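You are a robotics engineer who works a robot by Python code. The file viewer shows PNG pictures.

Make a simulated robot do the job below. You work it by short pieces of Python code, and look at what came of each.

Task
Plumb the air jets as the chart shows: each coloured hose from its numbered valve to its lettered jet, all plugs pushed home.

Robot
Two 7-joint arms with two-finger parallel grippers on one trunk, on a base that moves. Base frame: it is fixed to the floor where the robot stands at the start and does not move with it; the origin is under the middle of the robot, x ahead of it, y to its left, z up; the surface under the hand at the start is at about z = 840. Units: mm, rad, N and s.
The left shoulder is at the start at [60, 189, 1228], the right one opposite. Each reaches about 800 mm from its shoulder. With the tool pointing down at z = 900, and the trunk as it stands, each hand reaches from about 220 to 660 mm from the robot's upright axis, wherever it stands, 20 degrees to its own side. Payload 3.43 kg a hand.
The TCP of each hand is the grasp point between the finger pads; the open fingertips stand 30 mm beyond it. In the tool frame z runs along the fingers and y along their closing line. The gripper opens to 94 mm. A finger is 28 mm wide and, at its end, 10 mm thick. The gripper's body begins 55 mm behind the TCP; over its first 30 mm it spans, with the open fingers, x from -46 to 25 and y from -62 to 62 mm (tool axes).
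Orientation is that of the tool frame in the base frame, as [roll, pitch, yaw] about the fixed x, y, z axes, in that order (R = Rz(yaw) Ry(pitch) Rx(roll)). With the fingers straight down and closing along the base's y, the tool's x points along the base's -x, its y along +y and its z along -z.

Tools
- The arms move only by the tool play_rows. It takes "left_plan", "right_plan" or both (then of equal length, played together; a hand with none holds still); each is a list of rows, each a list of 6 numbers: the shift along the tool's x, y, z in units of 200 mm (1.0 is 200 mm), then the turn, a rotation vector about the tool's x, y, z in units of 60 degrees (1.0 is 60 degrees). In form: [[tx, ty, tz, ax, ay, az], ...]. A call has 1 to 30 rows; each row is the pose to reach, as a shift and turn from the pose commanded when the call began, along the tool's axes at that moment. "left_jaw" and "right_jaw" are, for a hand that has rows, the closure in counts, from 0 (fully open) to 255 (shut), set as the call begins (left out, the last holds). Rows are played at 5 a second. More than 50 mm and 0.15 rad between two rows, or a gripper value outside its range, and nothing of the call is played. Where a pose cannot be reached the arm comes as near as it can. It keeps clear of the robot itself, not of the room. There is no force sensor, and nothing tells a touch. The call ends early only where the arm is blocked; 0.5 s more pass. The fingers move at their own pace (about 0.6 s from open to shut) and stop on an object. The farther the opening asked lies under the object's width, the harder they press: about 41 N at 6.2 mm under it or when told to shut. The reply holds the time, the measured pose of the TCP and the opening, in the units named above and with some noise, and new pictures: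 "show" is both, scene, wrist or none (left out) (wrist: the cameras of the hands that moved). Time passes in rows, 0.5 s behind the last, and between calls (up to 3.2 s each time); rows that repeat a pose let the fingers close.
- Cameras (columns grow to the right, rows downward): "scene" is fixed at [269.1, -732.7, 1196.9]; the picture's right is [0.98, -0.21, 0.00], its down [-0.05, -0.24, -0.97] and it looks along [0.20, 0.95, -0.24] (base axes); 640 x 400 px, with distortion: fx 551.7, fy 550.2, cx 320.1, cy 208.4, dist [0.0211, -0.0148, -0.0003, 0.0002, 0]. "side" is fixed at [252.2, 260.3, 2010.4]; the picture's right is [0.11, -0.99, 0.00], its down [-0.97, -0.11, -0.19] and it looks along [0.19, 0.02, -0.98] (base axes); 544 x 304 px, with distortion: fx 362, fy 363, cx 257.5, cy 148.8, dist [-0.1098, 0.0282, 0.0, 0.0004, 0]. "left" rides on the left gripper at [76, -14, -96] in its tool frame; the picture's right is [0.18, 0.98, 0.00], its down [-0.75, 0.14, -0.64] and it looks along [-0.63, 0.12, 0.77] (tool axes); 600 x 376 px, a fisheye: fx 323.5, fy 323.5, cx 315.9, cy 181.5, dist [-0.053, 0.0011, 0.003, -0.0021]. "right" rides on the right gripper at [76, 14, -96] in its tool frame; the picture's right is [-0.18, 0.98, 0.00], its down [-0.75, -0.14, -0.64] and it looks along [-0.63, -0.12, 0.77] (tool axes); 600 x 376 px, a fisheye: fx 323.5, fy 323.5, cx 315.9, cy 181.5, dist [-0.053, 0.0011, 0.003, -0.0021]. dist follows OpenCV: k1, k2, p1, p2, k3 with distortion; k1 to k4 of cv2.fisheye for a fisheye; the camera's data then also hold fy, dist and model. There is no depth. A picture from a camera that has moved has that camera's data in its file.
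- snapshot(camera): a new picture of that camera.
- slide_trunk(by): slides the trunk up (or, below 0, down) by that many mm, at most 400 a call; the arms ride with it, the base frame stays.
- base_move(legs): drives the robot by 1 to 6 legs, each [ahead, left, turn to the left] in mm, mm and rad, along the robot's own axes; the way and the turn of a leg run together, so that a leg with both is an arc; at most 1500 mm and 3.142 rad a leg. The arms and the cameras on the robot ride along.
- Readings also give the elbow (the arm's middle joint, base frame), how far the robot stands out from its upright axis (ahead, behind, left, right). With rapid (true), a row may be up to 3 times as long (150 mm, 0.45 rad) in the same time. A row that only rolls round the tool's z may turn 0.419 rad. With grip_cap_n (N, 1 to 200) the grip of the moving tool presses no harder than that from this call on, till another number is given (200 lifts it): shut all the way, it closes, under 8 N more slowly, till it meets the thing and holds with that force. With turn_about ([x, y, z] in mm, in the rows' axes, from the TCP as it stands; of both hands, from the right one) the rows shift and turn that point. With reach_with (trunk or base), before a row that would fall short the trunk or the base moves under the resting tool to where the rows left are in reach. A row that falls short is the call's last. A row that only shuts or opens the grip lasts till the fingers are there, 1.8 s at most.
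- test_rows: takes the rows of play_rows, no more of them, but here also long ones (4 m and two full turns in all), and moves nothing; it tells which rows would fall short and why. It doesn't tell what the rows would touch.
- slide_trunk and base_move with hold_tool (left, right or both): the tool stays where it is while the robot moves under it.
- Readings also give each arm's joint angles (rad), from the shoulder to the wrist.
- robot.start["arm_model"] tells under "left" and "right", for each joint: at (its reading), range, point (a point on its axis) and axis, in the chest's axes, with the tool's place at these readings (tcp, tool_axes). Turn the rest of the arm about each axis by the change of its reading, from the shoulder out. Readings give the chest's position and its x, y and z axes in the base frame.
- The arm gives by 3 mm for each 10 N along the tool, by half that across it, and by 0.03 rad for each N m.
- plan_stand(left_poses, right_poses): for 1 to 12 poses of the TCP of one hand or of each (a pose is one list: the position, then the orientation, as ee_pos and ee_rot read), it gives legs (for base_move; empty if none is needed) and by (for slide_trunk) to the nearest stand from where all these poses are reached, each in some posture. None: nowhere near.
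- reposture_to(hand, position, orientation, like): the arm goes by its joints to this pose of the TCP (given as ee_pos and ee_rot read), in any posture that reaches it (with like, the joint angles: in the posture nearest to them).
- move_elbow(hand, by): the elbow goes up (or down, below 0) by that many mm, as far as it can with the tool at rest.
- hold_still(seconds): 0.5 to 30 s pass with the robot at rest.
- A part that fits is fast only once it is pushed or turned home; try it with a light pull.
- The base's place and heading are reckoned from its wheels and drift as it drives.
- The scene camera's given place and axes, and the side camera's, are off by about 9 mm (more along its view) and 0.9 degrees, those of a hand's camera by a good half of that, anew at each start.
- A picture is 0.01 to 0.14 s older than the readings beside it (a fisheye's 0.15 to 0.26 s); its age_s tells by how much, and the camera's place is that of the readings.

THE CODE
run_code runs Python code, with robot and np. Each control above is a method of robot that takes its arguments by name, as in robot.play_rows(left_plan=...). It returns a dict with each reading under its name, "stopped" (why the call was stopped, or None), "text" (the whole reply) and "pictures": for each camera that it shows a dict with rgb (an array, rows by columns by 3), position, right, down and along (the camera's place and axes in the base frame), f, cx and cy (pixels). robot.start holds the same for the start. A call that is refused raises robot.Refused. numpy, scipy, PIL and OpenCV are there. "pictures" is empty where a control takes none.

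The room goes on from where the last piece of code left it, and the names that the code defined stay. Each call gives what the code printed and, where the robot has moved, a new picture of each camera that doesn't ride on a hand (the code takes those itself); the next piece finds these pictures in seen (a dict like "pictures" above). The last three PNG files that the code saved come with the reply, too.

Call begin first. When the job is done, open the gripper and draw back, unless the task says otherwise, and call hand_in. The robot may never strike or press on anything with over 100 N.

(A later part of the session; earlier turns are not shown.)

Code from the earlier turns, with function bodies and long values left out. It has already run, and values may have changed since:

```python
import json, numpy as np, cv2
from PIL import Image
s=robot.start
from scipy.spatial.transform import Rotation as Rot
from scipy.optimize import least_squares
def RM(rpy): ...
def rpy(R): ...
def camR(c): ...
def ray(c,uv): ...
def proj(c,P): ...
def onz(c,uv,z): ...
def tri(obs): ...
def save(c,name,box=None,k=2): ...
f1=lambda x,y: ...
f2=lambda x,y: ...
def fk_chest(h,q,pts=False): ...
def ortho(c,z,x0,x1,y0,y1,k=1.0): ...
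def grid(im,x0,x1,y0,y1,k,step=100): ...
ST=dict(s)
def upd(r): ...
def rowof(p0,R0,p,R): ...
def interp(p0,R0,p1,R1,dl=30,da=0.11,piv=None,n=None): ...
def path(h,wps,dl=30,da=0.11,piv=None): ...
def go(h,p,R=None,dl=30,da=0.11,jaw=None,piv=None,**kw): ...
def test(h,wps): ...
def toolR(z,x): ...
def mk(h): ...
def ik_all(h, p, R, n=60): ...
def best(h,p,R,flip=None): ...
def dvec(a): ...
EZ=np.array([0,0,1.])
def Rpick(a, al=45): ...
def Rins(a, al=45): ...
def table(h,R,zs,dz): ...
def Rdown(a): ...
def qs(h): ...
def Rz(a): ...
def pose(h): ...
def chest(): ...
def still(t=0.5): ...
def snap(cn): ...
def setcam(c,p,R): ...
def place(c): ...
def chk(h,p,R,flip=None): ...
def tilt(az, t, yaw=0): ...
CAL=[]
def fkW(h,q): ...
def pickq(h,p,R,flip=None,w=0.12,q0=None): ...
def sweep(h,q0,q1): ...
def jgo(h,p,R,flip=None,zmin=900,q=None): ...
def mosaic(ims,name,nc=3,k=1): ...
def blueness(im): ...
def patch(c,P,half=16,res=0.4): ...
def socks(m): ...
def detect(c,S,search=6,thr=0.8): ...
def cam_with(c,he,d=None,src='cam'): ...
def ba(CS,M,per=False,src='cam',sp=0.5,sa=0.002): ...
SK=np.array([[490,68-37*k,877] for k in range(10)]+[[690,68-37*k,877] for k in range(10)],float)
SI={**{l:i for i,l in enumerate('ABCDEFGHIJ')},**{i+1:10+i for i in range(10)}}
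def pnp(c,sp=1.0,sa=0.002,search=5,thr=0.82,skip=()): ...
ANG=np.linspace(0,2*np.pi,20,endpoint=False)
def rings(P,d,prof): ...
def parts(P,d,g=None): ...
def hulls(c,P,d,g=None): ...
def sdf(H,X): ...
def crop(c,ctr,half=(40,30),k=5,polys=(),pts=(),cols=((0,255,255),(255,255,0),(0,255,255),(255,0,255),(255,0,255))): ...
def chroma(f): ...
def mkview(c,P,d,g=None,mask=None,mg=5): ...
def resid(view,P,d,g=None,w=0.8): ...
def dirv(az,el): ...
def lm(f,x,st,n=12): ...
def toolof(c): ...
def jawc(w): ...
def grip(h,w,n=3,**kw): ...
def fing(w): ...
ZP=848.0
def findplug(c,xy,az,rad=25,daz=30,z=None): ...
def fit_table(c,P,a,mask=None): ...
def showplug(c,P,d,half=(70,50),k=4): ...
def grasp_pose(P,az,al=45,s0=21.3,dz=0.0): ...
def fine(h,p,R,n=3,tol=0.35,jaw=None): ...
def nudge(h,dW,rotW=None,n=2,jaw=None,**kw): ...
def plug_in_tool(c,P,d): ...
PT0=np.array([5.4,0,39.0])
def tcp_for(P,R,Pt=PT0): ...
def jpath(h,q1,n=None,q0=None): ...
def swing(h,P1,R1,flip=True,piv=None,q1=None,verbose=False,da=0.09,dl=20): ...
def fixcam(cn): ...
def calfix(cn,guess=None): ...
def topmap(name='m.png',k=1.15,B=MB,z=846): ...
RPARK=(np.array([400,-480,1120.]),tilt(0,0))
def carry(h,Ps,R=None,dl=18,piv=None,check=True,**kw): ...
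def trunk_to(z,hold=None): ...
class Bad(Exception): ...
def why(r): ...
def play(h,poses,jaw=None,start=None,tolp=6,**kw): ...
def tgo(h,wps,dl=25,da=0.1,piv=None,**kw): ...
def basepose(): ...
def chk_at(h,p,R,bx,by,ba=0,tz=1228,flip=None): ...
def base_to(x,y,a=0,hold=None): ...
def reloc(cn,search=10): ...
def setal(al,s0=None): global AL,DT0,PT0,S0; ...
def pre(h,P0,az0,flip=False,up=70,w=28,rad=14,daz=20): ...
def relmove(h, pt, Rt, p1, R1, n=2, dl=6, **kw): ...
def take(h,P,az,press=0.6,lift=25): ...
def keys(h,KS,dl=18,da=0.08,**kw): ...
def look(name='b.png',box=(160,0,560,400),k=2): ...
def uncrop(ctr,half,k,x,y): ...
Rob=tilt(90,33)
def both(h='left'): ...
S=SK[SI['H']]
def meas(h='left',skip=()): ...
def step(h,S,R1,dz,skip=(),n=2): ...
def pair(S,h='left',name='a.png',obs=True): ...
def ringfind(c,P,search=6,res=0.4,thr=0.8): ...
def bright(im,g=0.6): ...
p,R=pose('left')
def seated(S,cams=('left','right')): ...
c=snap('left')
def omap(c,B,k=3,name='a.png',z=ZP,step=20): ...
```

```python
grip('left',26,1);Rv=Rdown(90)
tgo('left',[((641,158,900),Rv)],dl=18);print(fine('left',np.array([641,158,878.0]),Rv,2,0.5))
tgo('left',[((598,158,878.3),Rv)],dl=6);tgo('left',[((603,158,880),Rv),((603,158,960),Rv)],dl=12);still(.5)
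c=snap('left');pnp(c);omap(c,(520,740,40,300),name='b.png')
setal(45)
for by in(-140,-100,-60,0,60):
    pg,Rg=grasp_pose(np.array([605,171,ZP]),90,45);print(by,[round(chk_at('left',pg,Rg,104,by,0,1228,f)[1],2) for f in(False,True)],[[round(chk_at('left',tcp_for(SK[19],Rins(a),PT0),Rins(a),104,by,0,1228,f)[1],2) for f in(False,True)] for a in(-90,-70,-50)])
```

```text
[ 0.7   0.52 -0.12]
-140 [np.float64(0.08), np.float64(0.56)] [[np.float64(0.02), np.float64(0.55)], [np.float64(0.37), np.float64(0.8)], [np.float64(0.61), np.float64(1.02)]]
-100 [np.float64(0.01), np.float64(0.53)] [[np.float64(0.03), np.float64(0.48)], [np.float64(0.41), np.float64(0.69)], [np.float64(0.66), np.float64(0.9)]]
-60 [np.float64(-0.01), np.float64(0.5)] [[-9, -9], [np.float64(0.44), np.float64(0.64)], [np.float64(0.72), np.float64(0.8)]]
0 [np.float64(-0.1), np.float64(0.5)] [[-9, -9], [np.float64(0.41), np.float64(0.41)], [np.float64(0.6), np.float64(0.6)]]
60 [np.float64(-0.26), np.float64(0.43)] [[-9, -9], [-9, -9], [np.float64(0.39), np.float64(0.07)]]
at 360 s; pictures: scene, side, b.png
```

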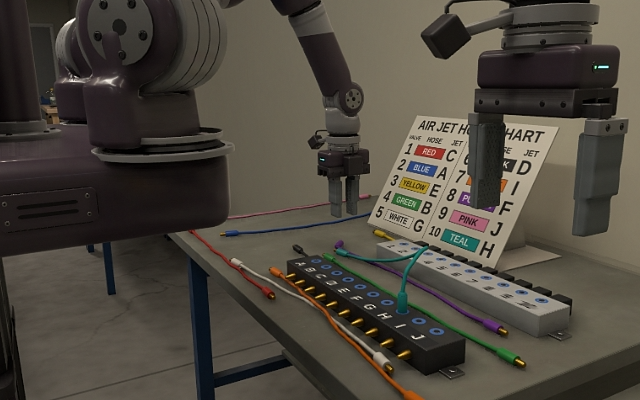

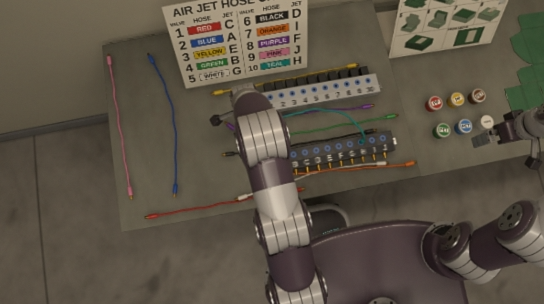

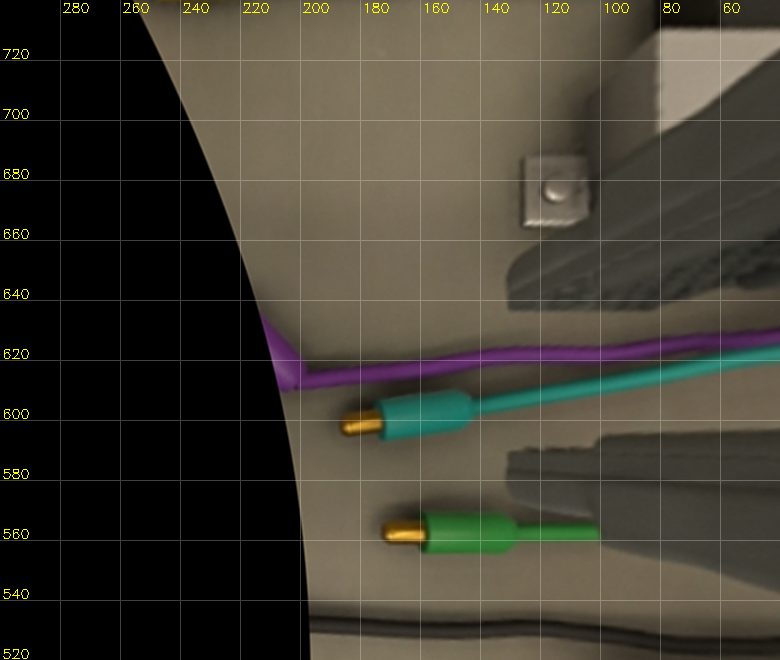

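```python
def vfind(h,xy,az,camside=1,z=930,w=34,rad=20,daz=35):
    grip(h,w,1);R=Rdown(az if camside>0 else az+180);p=np.r_[np.array(xy)-camside*0*dvec(az)[:2],z]+R[:,0]*10
    try: tgo(h,[(p,R)])
    except Bad as e: print(e);jgo(h,p,R,flip=False,zmin=880)
    still(.5);c=snap(h);b=findplug(c,np.r_[xy,ZP],az,rad,daz);P,az,e=fit_table(c,b[1],b[2]);print('found',round(b[0],1),P,az,e)
    mosaic([c,showplug(c,P,dvec(az),(70,47))],'a.png',2,1.2);return P,az
def vgrab(h,P,az,camside=1,w=26):
    grip(h,w,1);R=Rdown(az if camside>0 else az+180);pg=P-14*dvec(az);pg[2]=872.5
    tgo(h,[(pg+[0,0,25],R)],dl=15);fine(h,pg+[0,0,6],R,1);fine(h,pg,R,1);grip(h,0,3);print('opening',ST[h+'_opening'])
    if not 9<ST[h+'_opening']<15: raise Bad('grip')
def vpath(h,pts,camside=1,dl=14):
    # pts: (x,y,height above the table of the plug's underside, azimuth) of the plug's middle
    tgo(h,[((x,y,872.5+hh),Rdown(a if camside>0 else a+180)) for x,y,hh,a in pts],dl=dl)
def vdrop(h,w=26,up=80):
    grip(h,w,2);p,R=pose(h);tgo(h,[(p+[0,0,20],R),(p+[0,0,up],R)],dl=15)
P,az=vfind('left',(638,222),45)
```

```text
found 4.0 [635.   220.39 848.  ] 42.99487825013237 1.1390254890011893
at 363 s; pictures: scene, side, a.png
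```

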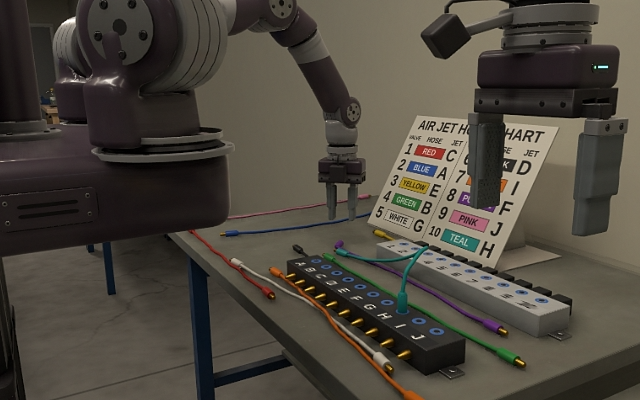

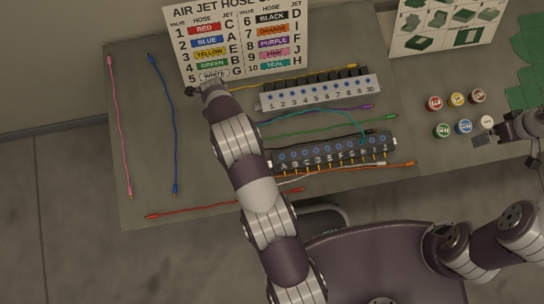

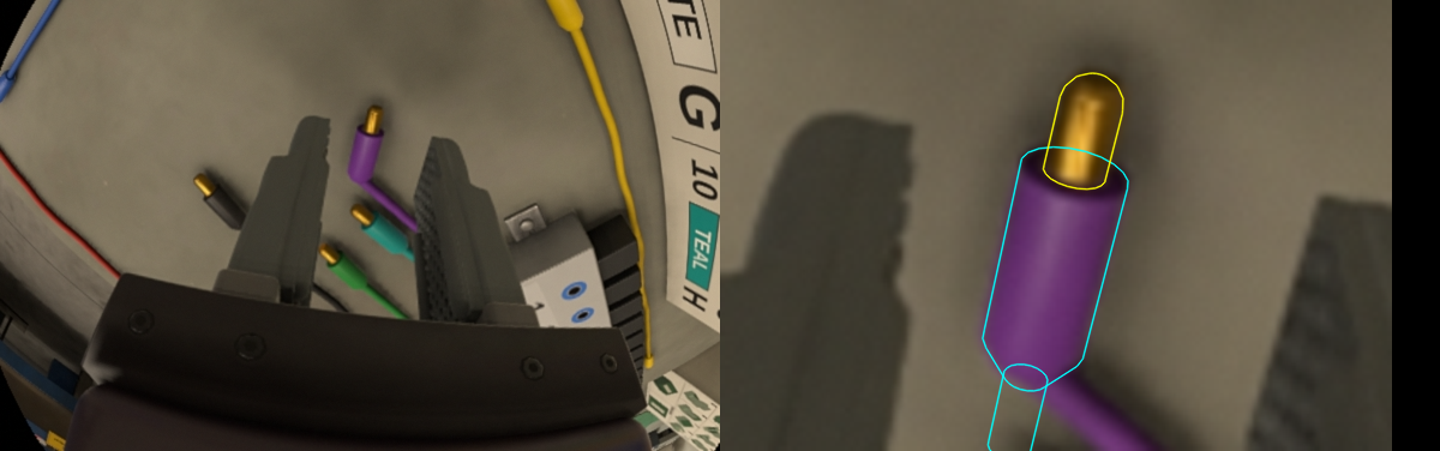

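```python
vgrab('left',P+5*dvec(az),az)
vpath('left',[(630,215,4,43),(685,218,4,72),(685,218,0.5,72)]);vdrop('left',26,120)
base_to(102,-130)
jgo('left',(560,120,1040),Rdown(100),flip=False);still(.5);reloc('left')
P,az=pre('left',np.array([600,173.]),98,flip=True)
```

```text
opening 12.1
base [  98.1  -131.76   -0.01] 
reloc n 8 rms 0.12 shift [-0.61 -0.47  0.98] yaw 0.0035
found 4.8 [599.3  172.81 848.  ] 98.29817182495658 0.8620605465659267 [-0.13  1.01  0.55  1.02  2.23 -1.04  2.52]
at 382 s; pictures: scene, side, a.png
```

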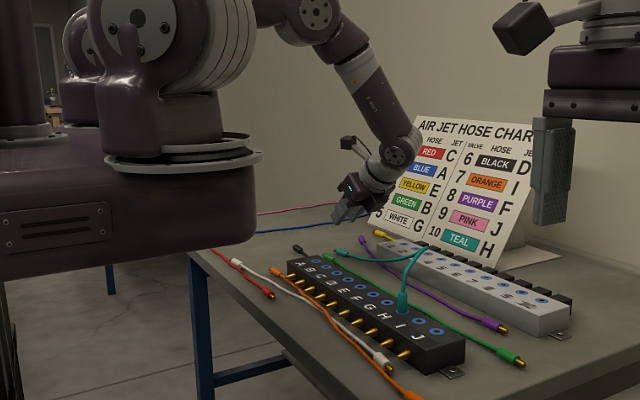

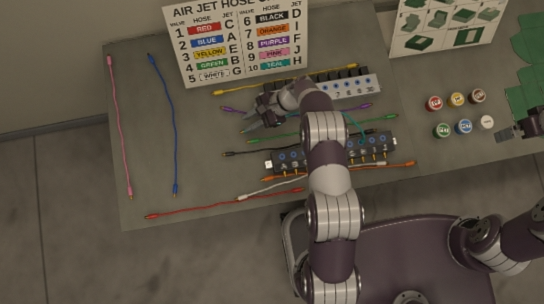

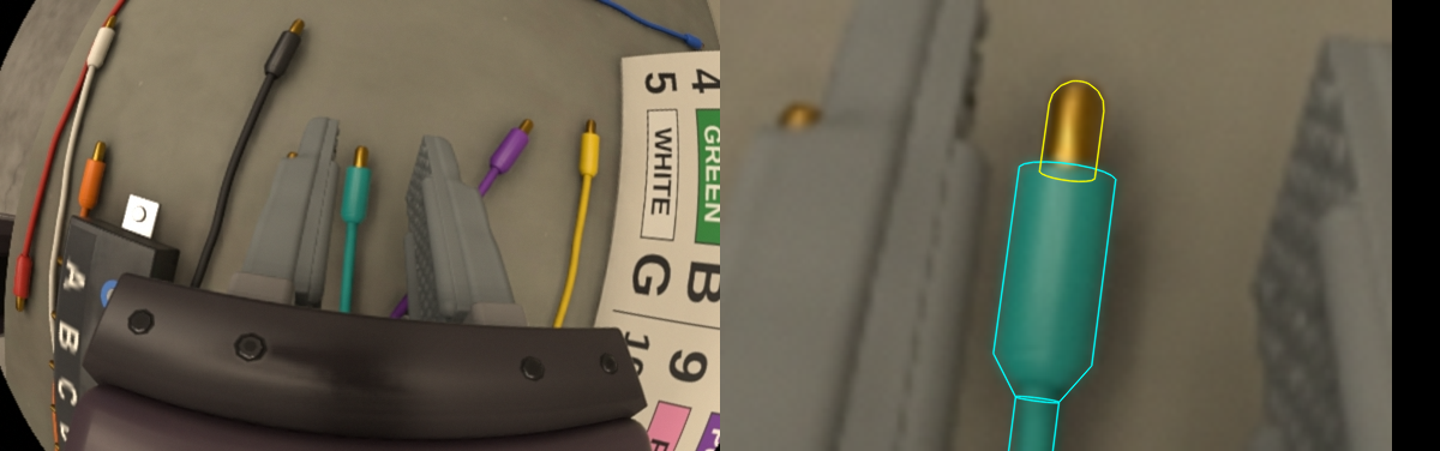

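```python
VS=[]
for p,R in[((340,-420,1100),tilt(90,-28)),((330,-330,1080),tilt(90,-32))]:
    try:
        q,m=pickq('right',np.array(p,float),R);print(q,m);jgo('right',p,R);still(.5);VS.append(snap('right'))
    except Exception as e: print(e)
mosaic(VS,'a.png',2,1.4)
```

```text
[-0.   -0.14  0.59  2.44 -1.13  0.55 -0.5 ] 0.12160902635550075
[-0.54 -0.05  0.61  2.37 -0.8   0.69 -0.29] 0.19823427545002037
at 387 s; pictures: scene, side, a.png
```

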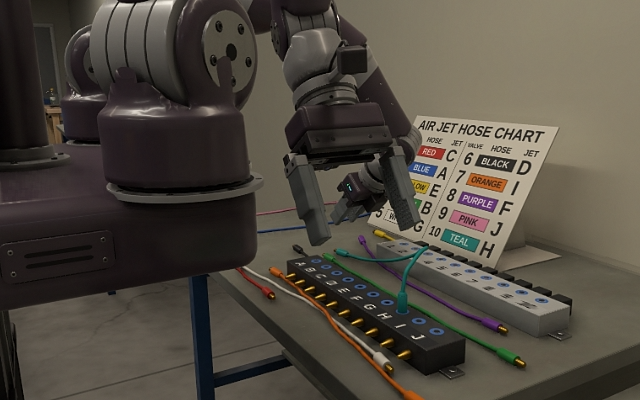

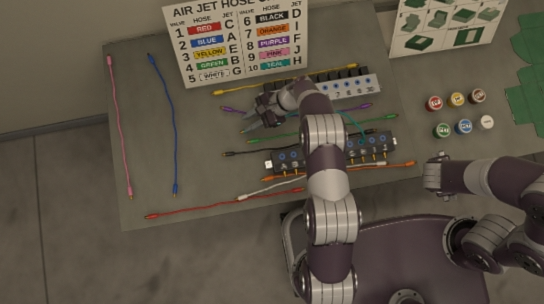

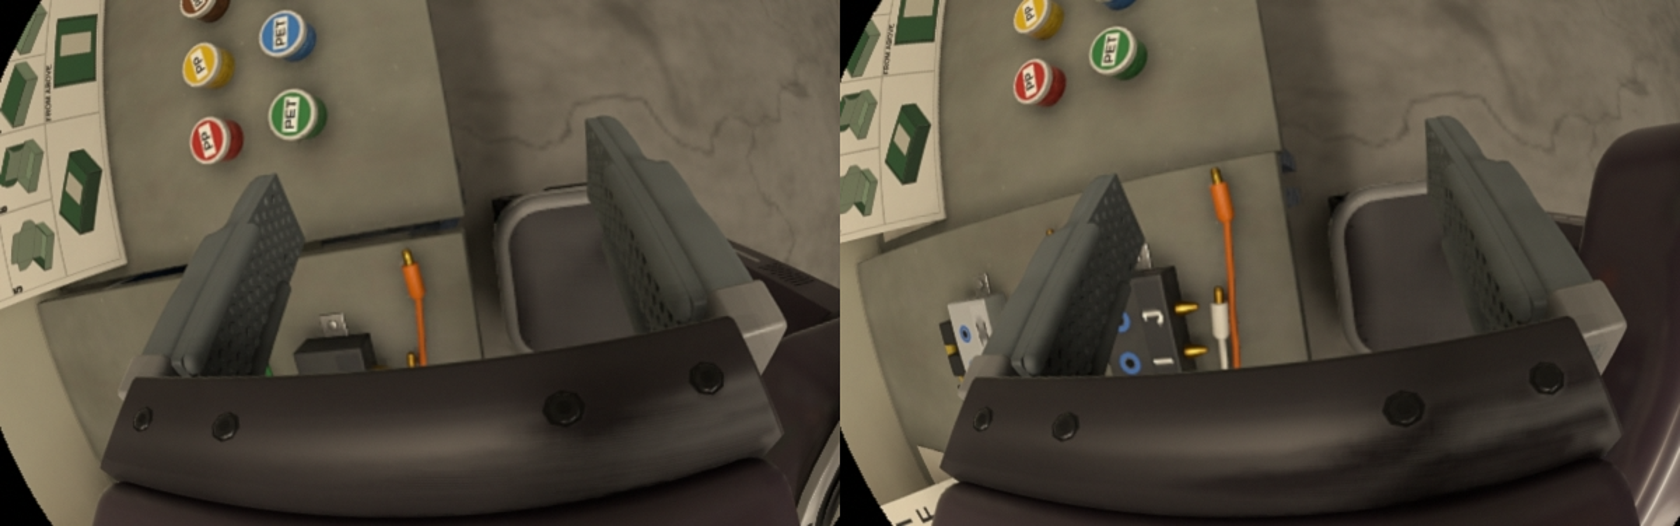

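```python
print(basepose())
print(tri([(VS[0],(493/1.4,199/1.4)),(VS[1],((1329-840)/1.4,199/1.4))]))
for z in(50,150,250): print(z,onz(VS[0],[(493/1.4,199/1.4),(560/1.4,184/1.4)],z))
c=dict(s['pictures']['right']);c.update(name='right',rawp=np.array(c['position']),rawR=camR(c),WB=CAL[0]['WB']);place(c)
print(onz(c,[(258,22),(260,27),(240,33)],0))
save(c,'a.png',(150,0,330,100),6)
c=snap('scene');print(onz(c,[(205,398)],0),ray(c,[(205,398),(197,398),(213,398)]),c['position'])
d=ray(c,[(213,398)])[0];print(c['position']+d*(560-c['position'][1])/d[1])
```

```text
(np.float64(97.8451610098352), np.float64(-133.68533646642493), np.float64(-0.0024882477206403797))
(array([ 318.36, -310.75,  -35.26]), [array([-0.1,  0. ]), array([ 0.1, -0. ])])
50 [[ 318.21 -319.39   50.  ]
 [ 139.34 -333.53   50.  ]]
150 [[ 318.67 -329.45  150.  ]
 [ 155.19 -342.37  150.  ]]
250 [[ 319.12 -339.51  250.  ]
 [ 171.05 -351.21  250.  ]]
[[ 400.63 -320.78    0.  ]
 [ 423.4  -324.94    0.  ]
 [ 402.21 -408.24    0.  ]]
[[ 549.98 1113.94    0.  ]] [[ 0.22  0.82 -0.52]
 [ 0.21  0.83 -0.52]
 [ 0.23  0.82 -0.53]] [  39.74 -779.86 1206.4 ]
[422.87 560.   345.7 ]
at 387 s; pictures: a.png
```

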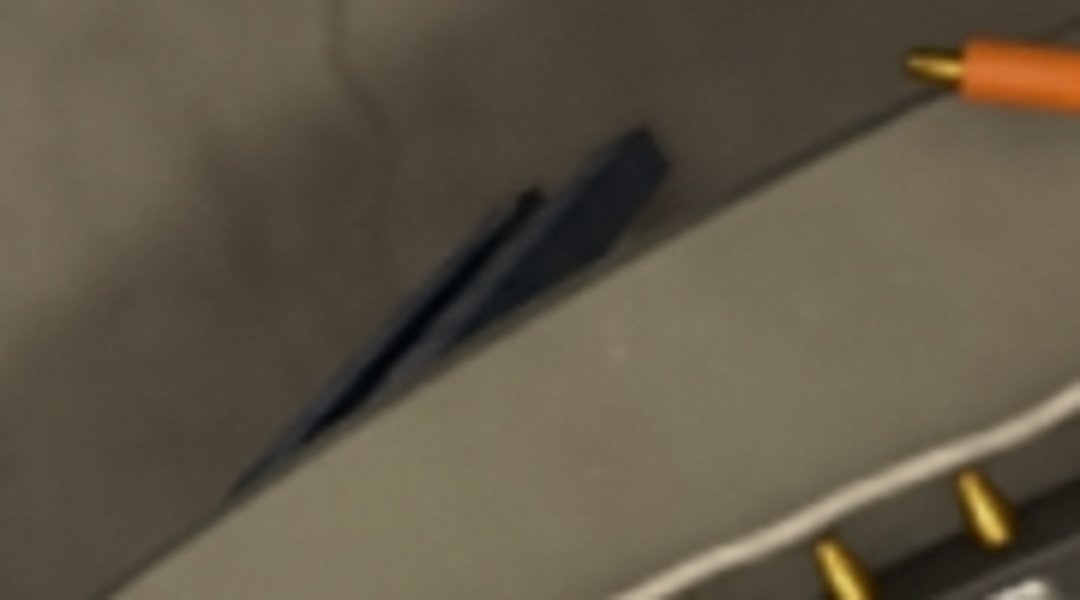

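```python
def base_to(x,y,a=0,hold=None):
    assert x<=145 or (-66<=y<=300 and x<=200)
    x0,y0,a0=basepose();pts=[(x,y)]
    if x>145 and not -66<=y0<=300: pts=[(min(x0,130),y),(x,y)]
    if x0>150 and not -66<=y<=300: pts=[(x,y0),(x,y)]
    kw={'hold_tool':hold} if hold else {};legs=[];cur=(x0,y0)
    for q in pts:
        d=Rz(-a0)@np.array([q[0]-cur[0],q[1]-cur[1],0]);legs.append([float(d[0]),float(d[1]),0.]);cur=q
    if abs(a-a0)>0.02: legs.append([0.,0.,float(a-a0)])
    r=upd(robot.base_move(legs=legs,**kw));still(1.0);print('base',np.round(basepose(),3),why(r))
def rpark():
    x,y,a=basepose();jgo('right',(x+290,y-420,chest()[0][2]-110),tilt(0,0),flip=False,zmin=950)
rpark()
jgo('left',(520,100,1060),Rdown(100),flip=False,zmin=885)
base_to(175,-58);trunk_to(1235)
jgo('left',(570,120,1040),Rdown(100),flip=False);still(.5);reloc('left')
P,az=pre('left',np.array([600,173.]),98,flip=False,up=50)
```

```text
base [181.6  -57.45  -0.01] 
reloc n 8 rms 0.03 shift [-0.5   1.11  0.73] yaw -0.0030
found 5.0 [599.49 172.89 848.  ] 98.20855561956411 0.8859520651000802 [-0.33  1.12  0.11  1.65 -0.9   0.94 -0.29]
at 402 s; pictures: scene, side, a.png
```

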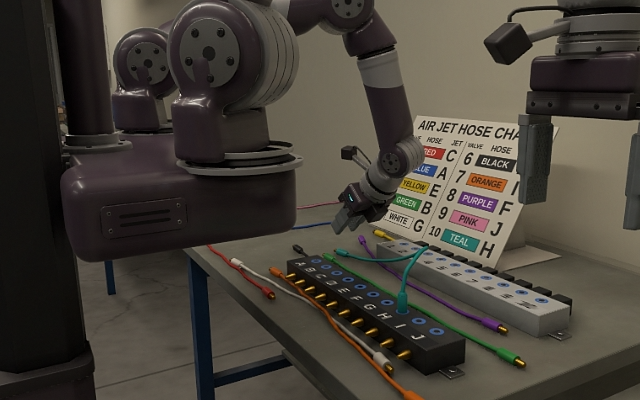

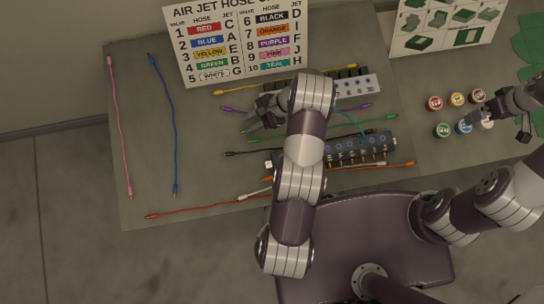

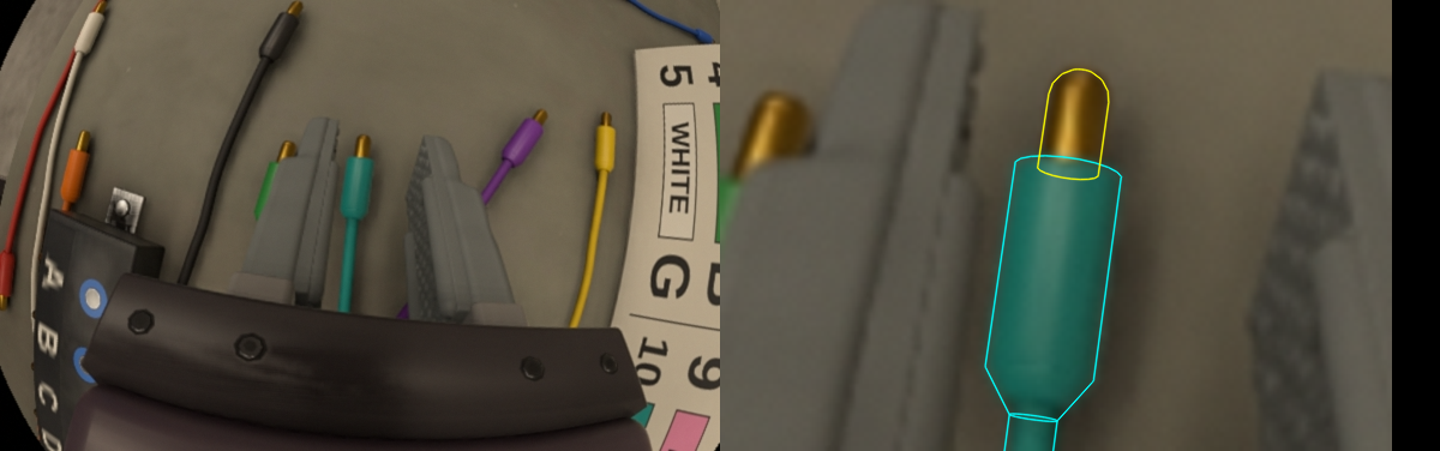

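```python
take('left',P,az,lift=15);print(qs('left'))
```

```text
at [599.12 172.84 848.  ] 98.1 1.07 tool err [ 1.3  -1.24 12.3 ]
  at [597.77 172.55 848.  ] 98.3 1.07 tool err [-0.33  1.17  5.35]
  before closing: err [-1.05  0.29 -0.66] plug in tool [ 6.11  1.19 39.46] [0.71 0.01 0.71]
  opening 12.4
[-0.33  1.21  0.13  1.57 -0.91  0.91 -0.27]
at 407 s; pictures: scene, side, a.png
```

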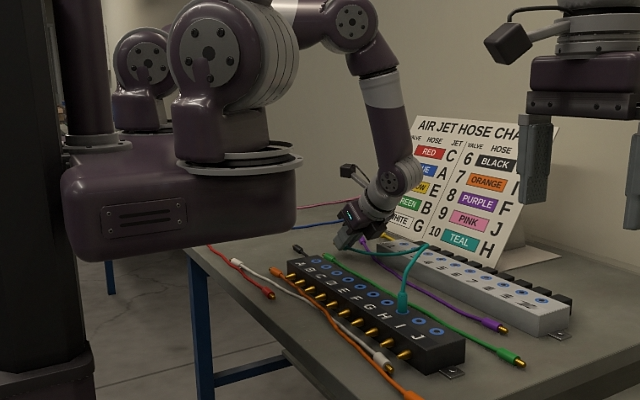

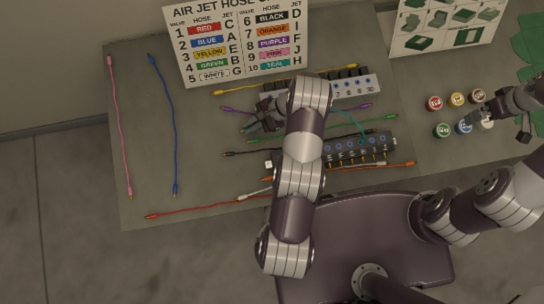

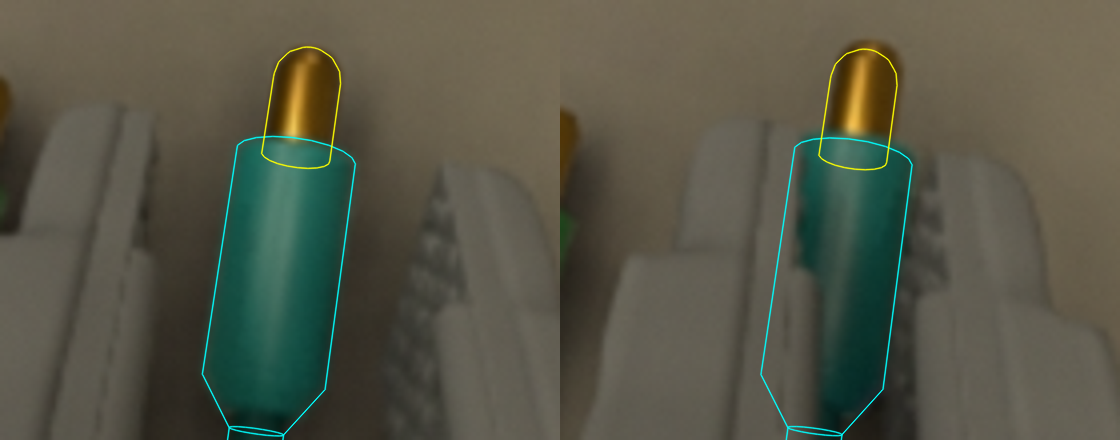

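```python
RV=Rins(-80,45)
keys('left',[((600,130,940),Rpick(95,20)),((600,60,1040),Rdown(95))]);print(qs('left'));cA=snap('scene')
trunk_to(1330,'left')
keys('left',[((610,-70,1130),Rins(-80,65)),((630,-220,1150),RV)]);print(qs('left'));still(.5);cB=snap('scene')
mosaic([crop(c,(420,200),(130,140),3) for c in(cA,cB)],'b.png',2)
```

```text
[-0.21  0.53 -0.01  2.02 -0.01  0.61 -1.26]
[-0.46  0.62  0.22  1.75  1.55  0.6  -2.3 ]
at 417 s; pictures: scene, side, b.png
```

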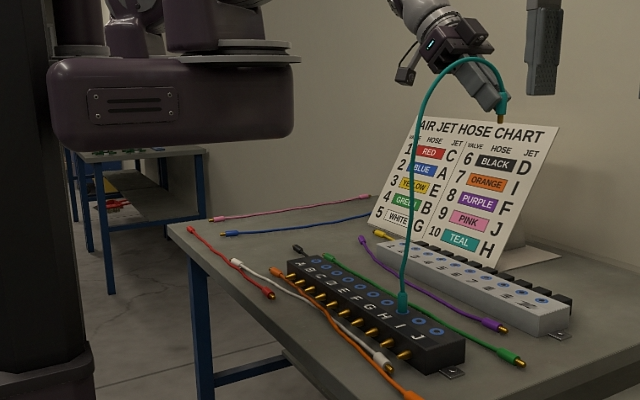

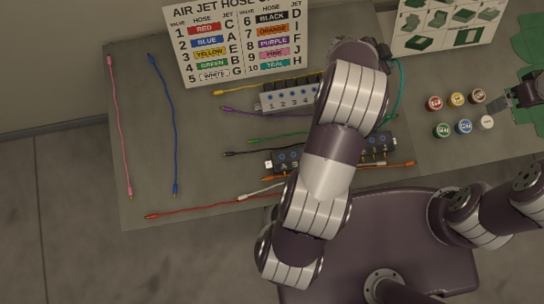

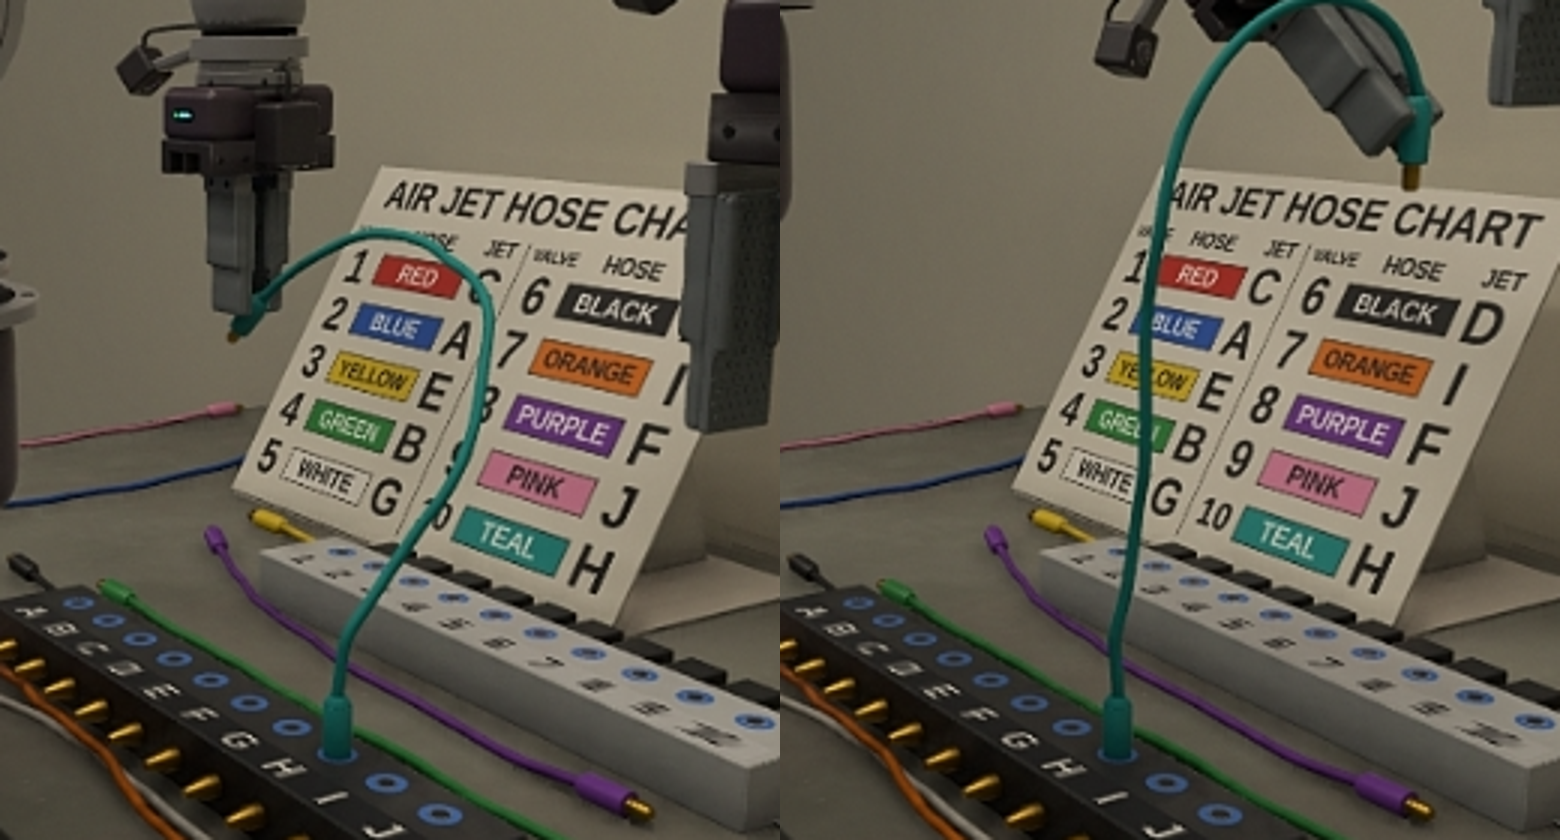

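```python
S=SK[SI[10]]
keys('left',[((665,-290,1060),RV)]);trunk_to(1235,'left')
keys('left',[((690,-285,960),RV),(S+[0,0,35],RV)],dl=14);print(qs('left'));still(1)
a,p,R,P=meas();print(P-S,a.get('n'))
mosaic([crop(snap('scene'),(480,240),(130,125),3),crop(snap('side'),(370,110),(65,62),6)],'b.png',2);save(a,'a.png',k=1.5)
```

```text
[-0.49  1.15  0.21  1.22  1.56  0.58 -2.28]
[ 0.69  0.54 36.62] None
at 426 s; pictures: scene, side, b.png, a.png
```

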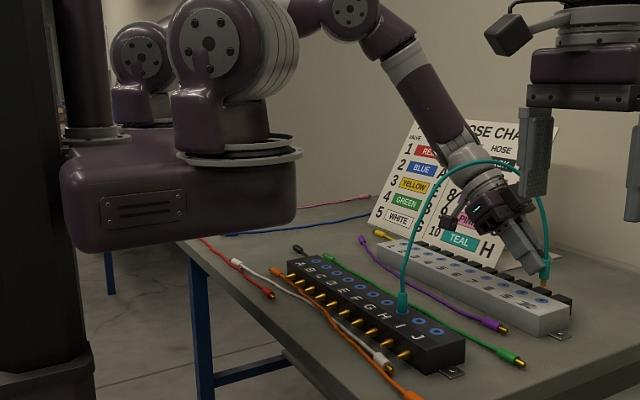

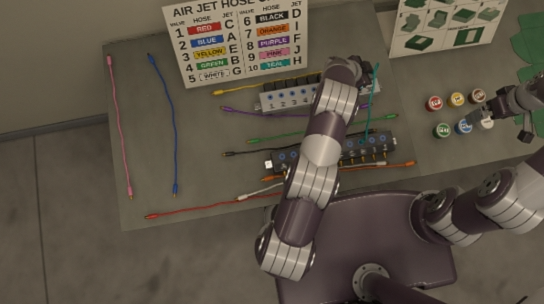

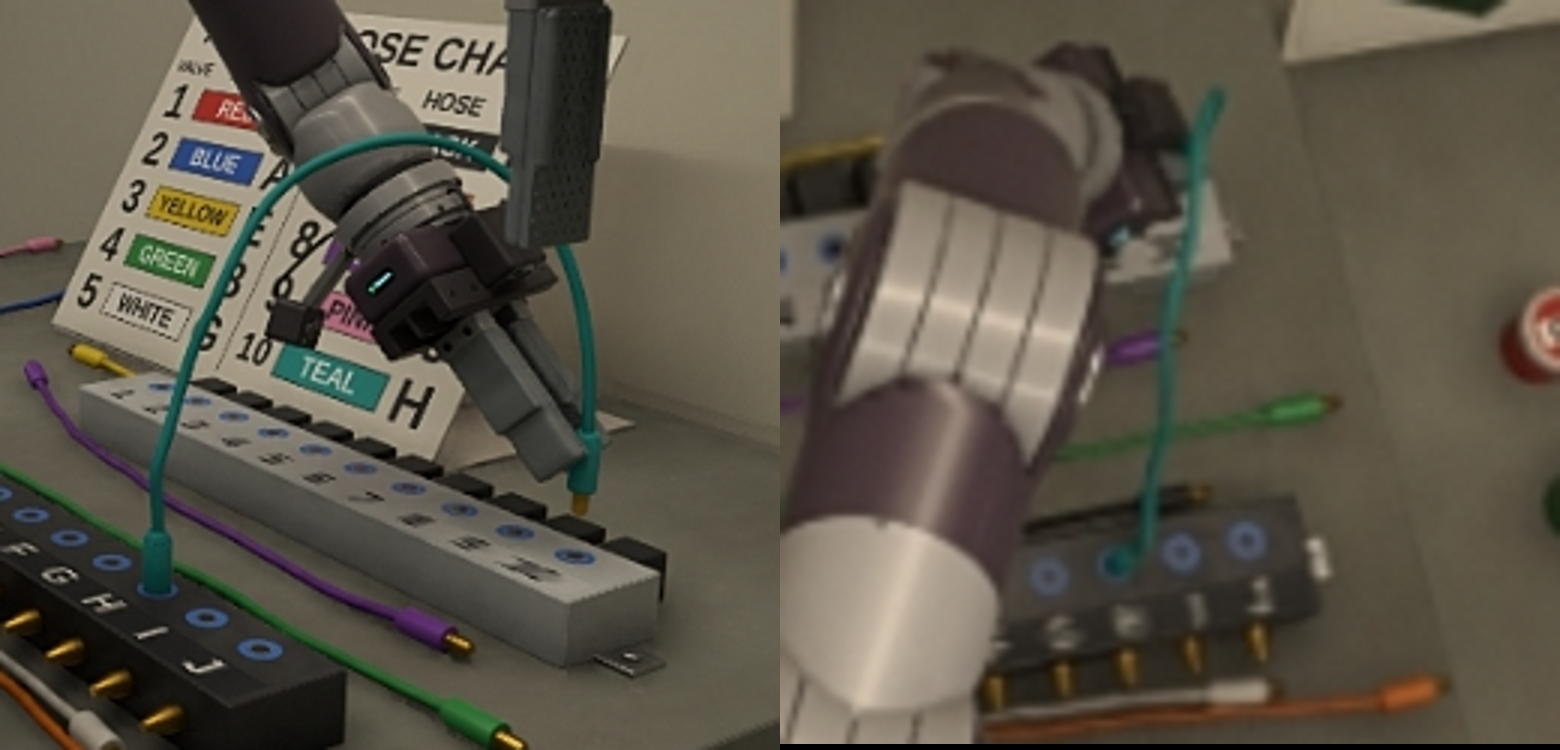

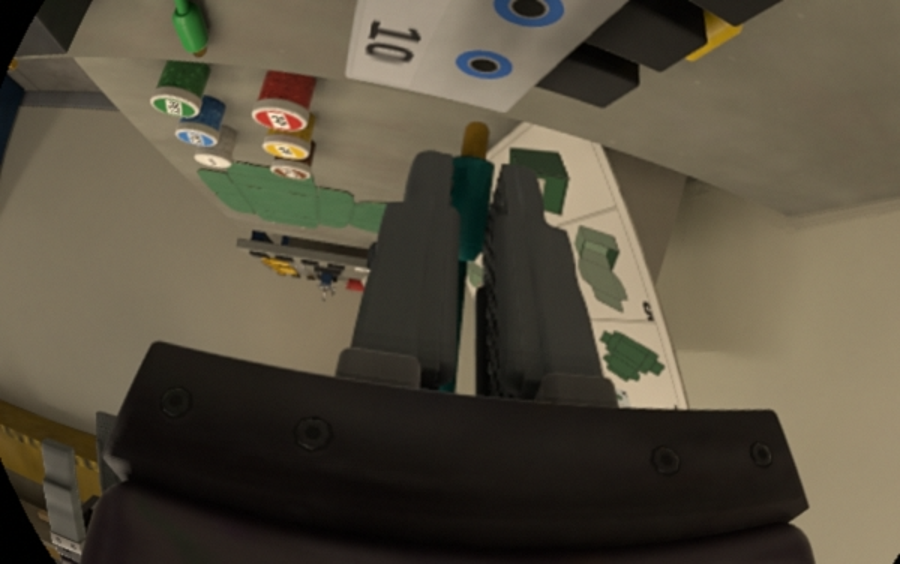

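```python
Rob=tilt(35,33);pob=S-125*dvec(35)+[0,0,80];print(pob,pickq('right',pob,Rob))
jgo('right',pob+[-10,-50,70],Rob);tgo('right',[(pob,Rob)]);print(qs('right'))
keys('left',[(S+[0,0,22],RV)],dl=8);still(.5)
for dz in(19,17): step('left',S,RV,dz)
mosaic([bright(i,.8) for i in pair(S,name=None)],'a.png',2);b=snap('right');pnp(b);print(b['n'],b['d']);save(b,'b.png',k=1.2)
```

```text
[ 587.61 -336.7   957.  ] (array([ 0.53,  0.71,  0.38,  2.02, -1.18, -0.57,  0.04]), np.float64(0.544604735381081))
[ 0.53  0.59  0.6   1.89 -1.23 -0.55  0.11]
dz 19.0 -> [ 0.49 -0.53 20.25] tilt [ 0.13 -0.23] n 2
dz 17.0 -> [ 0.27  0.95 16.09] tilt [0.18 0.3 ] n None
3 [-0.07 -0.7   0.74 -0.   -0.    0.  ]
at 432 s; pictures: scene, side, a.png, b.png
```

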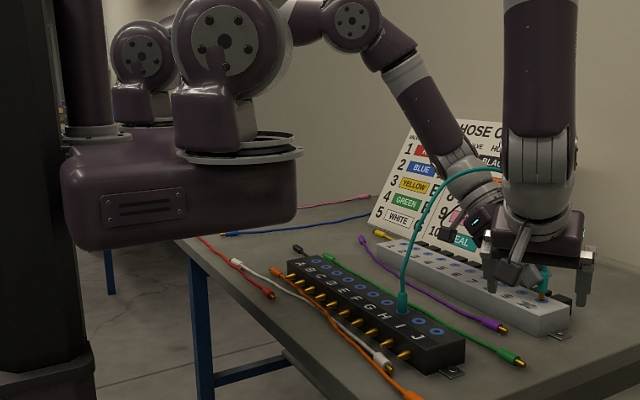

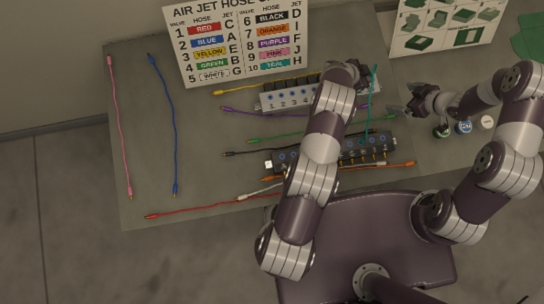

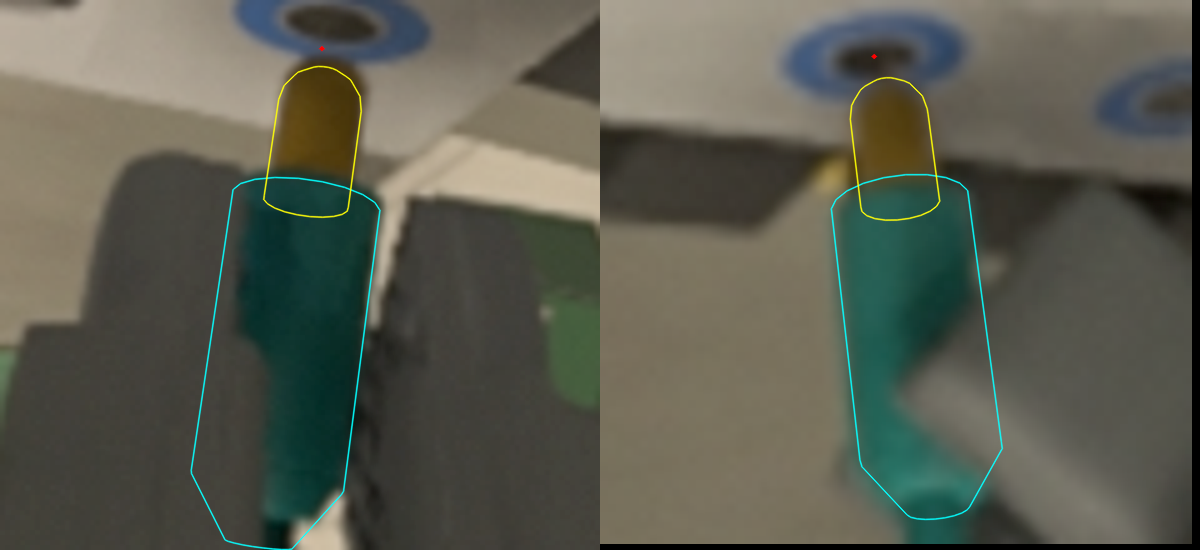

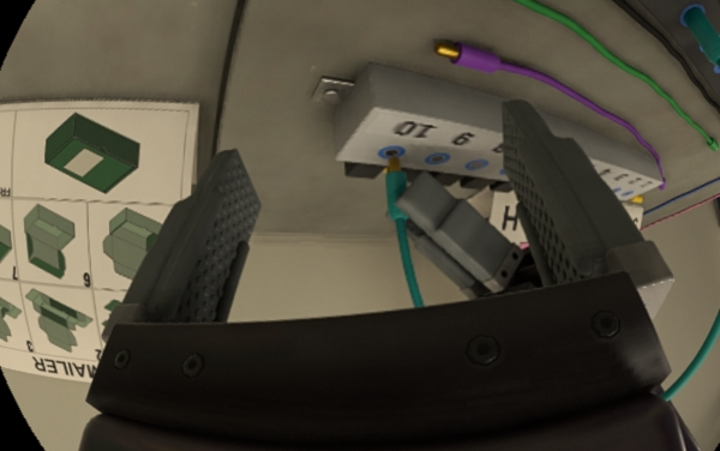

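```python
def pnp(c,sp=1.2,sa=0.002,search=11,thr=0.8,skip=()):
    place(c);p0,R0=c['position'].copy(),camR(c).copy();d=None;c['d']=None;c['n']=0
    def cc(d): return setcam(dict(c),p0+d[:3],Rot.from_rotvec(d[3:]).as_matrix()@R0)
    for it,(se,th) in enumerate(((search,thr-0.08),(4,thr))):
        o={}
        for k,P in enumerate(SK):
            if k in skip or k in FULL: continue
            f=ringfind(c,P,se,thr=th)
            if f is not None:o[k]=f[1]
        if len(o)<1: break
        ks=list(o);uv=np.array([o[k] for k in ks])
        f=lambda d:np.r_[(proj(cc(d),SK[ks])-uv).ravel()/0.12,d/([sp]*3+[sa]*3)]
        r=least_squares(f,np.zeros(6) if d is None else d,loss='soft_l1',f_scale=2,x_scale=[1,1,1,.003,.003,.003]);d=r.x
        c.update(cc(d));c['obs']=o;c['d']=d;c['rms']=np.sqrt(np.mean(r.fun[:-6]**2))*0.12;c['n']=len(ks)
    return d
FULL={SI['H']}
for dz in(17,17,16.5): step('left',S,RV,dz)
mosaic([bright(i,.8) for i in pair(S,name=None)],'a.png',2)
```

```text
dz 17.0 -> [-0.03  0.38 14.25] tilt [-0.03  0.18] n 1
dz 17.0 -> [-0.14  0.43 16.07] tilt [-0.14  0.31] n 1
dz 16.5 -> [ 0.46 -1.98 16.45] tilt [-0.01 -0.37] n 2
at 434 s; pictures: scene, side, a.png
```

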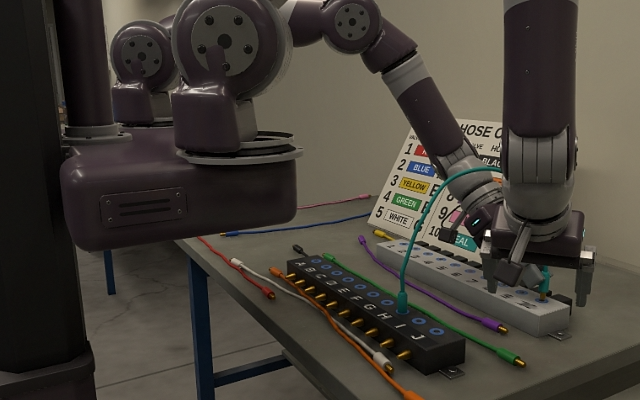

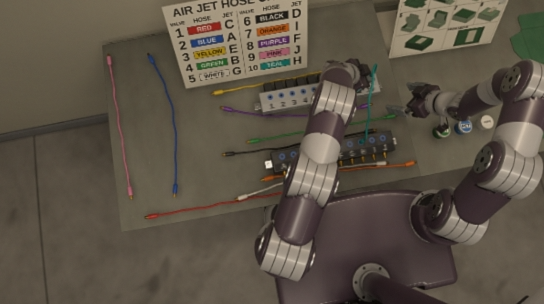

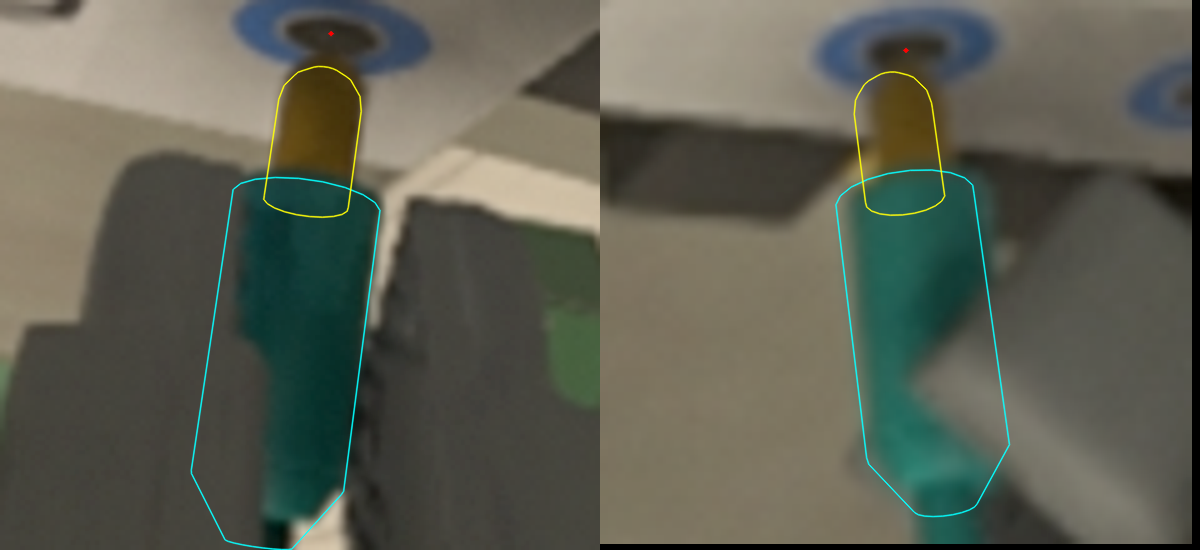

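```python
RG=dict(ri=4.5,ro=9.5,zi=0.0,w=0.45)
def ringviews(c,ks,occl=(),mg=2.5):
    out=[];H,W=c['rgb'].shape[:2];A=np.c_[np.cos(ANG),np.sin(ANG),0*ANG]
    for k in ks:
        uv=proj(c,SK[k]+A*(RG['ro']+3));lo=np.maximum(np.floor(uv.min(0))-2,1).astype(int);hi=np.minimum(np.ceil(uv.max(0))+2,[W-2,H-2]).astype(int)
        if (hi-lo).min()<3: continue
        U,V=np.meshgrid(np.arange(lo[0],hi[0]+1),np.arange(lo[1],hi[1]+1));X=np.c_[U.ravel(),V.ravel()].astype(float)
        keep=sdf(cv2.convexHull(proj(c,SK[k]+A*(RG['ro']+1)).astype(np.float32)).reshape(-1,2).astype(float),X)<2.5
        for Hh in occl: keep&=sdf(Hh,X)>mg
        X=X[keep]
        if len(X)<60: continue
        D=[ray(c,X+e)@camR(c) for e in([0,0],[.5,0],[0,.5])];F=chroma(c['rgb'][X[:,1].astype(int),X[:,0].astype(int)])[:,:3]
        out.append((k,D,F))
    return out
def ringres(v,p,R,g=RG):
    k,D,F=v;lv=[]
    for rad,z in((g['ro'],0),(g['ri'],g['zi'])):
        r=[]
        for d in D:
            d=d@R.T;q=p[:2]+d[:,:2]*((SK[k][2]+z-p[2])/d[:,2])[:,None]-SK[k][:2];r.append(np.hypot(q[:,0],q[:,1]))
        gr=np.hypot(r[1]-r[0],r[2]-r[0])*2+1e-3;lv.append(1/(1+np.exp(np.clip((r[0]-rad)/gr/g['w'],-30,30))))
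    A=np.c_[1-lv[0],lv[0]-lv[1],lv[1]];co=np.linalg.lstsq(A,F,rcond=None)[0]
    return (A@co-F).ravel()/np.maximum(np.linalg.norm(co[1]-co[0]),0.03)
def ringfit(c,ks,occl=(),sp=1.2,sa=0.0025,g=RG):
    c0=place(dict(c));p0,R0=c0['position'],camR(c0);d=np.zeros(6) if c.get('d') is None else c['d'].copy()
    ex=lambda d:(p0+d[:3],Rot.from_rotvec(d[3:]).as_matrix()@R0)
    for it in range(2):
        vs=ringviews(c,ks,occl)
        if not vs: return None
        def f(d):
            r=np.concatenate([ringres(v,*ex(d),g) for v in vs])/0.25;r=r/np.sqrt(np.sqrt(1+(r/0.6)**2))
            return np.r_[r,d/([sp]*3+[sa]*3)]
        d,e=lm(f,d,[.05,.05,.05,4e-4,4e-4,4e-4],8);setcam(c,*ex(d));c['d']=d
    c['e']=e;c['n']=len(vs);return d
# calibrate the ring's radii on views that many rings fix
sel=[CAL[i] for i in(2,5,6,13,14,15,16,17)]
for c in sel: FULL_=FULL;FULL=set();pnp(c);FULL=FULL_
VV=[(c,v) for c in sel for v in ringviews(c,[k for k in c['obs'] if np.linalg.norm(SK[k]-c['position'])<230])]
x,e=lm(lambda x:np.concatenate([ringres(v,c['position'],camR(c),dict(ri=x[0],ro=x[1],zi=x[2],w=x[3])) for c,v in VV]),[4.5,9.5,0,.45],[.05,.05,.05,.02]);print(len(VV),x,e)
RG.update(ri=x[0],ro=x[1],zi=x[2],w=x[3])
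for c in sel:
    ks=sorted(c['obs'],key=lambda k:np.linalg.norm(SK[k]-c['position']));out=[]
    for kk in(ks[:1],ks[:2]):
        c2=dict(c);ringfit(c2,kk);Q=c2['position']+camR(c2)@camR(c).T@(SK[ks[0]]-c['position']);out.append(Q-SK[ks[0]])
    print(round(np.linalg.norm(SK[ks[0]]-c['position'])),out)
```

```text
29 [ 7.48  7.54 -0.01  3.14] 0.0006928623509816399
183 [array([ 0.97, -0.09, -0.21]), array([ 0.96, -0.08, -0.22])]
247 [array([ 0.62, -0.75, -0.97]), array([ 0.62, -0.73, -0.98])]
174 [array([0.16, 0.97, 0.16]), array([0.13, 0.93, 0.15])]
217 [array([-0.15,  0.27, -0.75]), array([-0.14,  0.26, -0.75])]
213 [array([-0.26, -0.21, -0.72]), array([-0.25, -0.21, -0.71])]
197 [array([ 0.36,  1.23, -0.29]), array([ 0.28,  1.15, -0.42])]
236 [array([ 0.58, -0.51, -0.34]), array([ 0.59, -0.51, -0.33])]
183 [array([ 0.84, -0.54, -0.39]), array([ 0.85, -0.55, -0.36])]
at 434 s; pictures: none, as the robot has not moved
```

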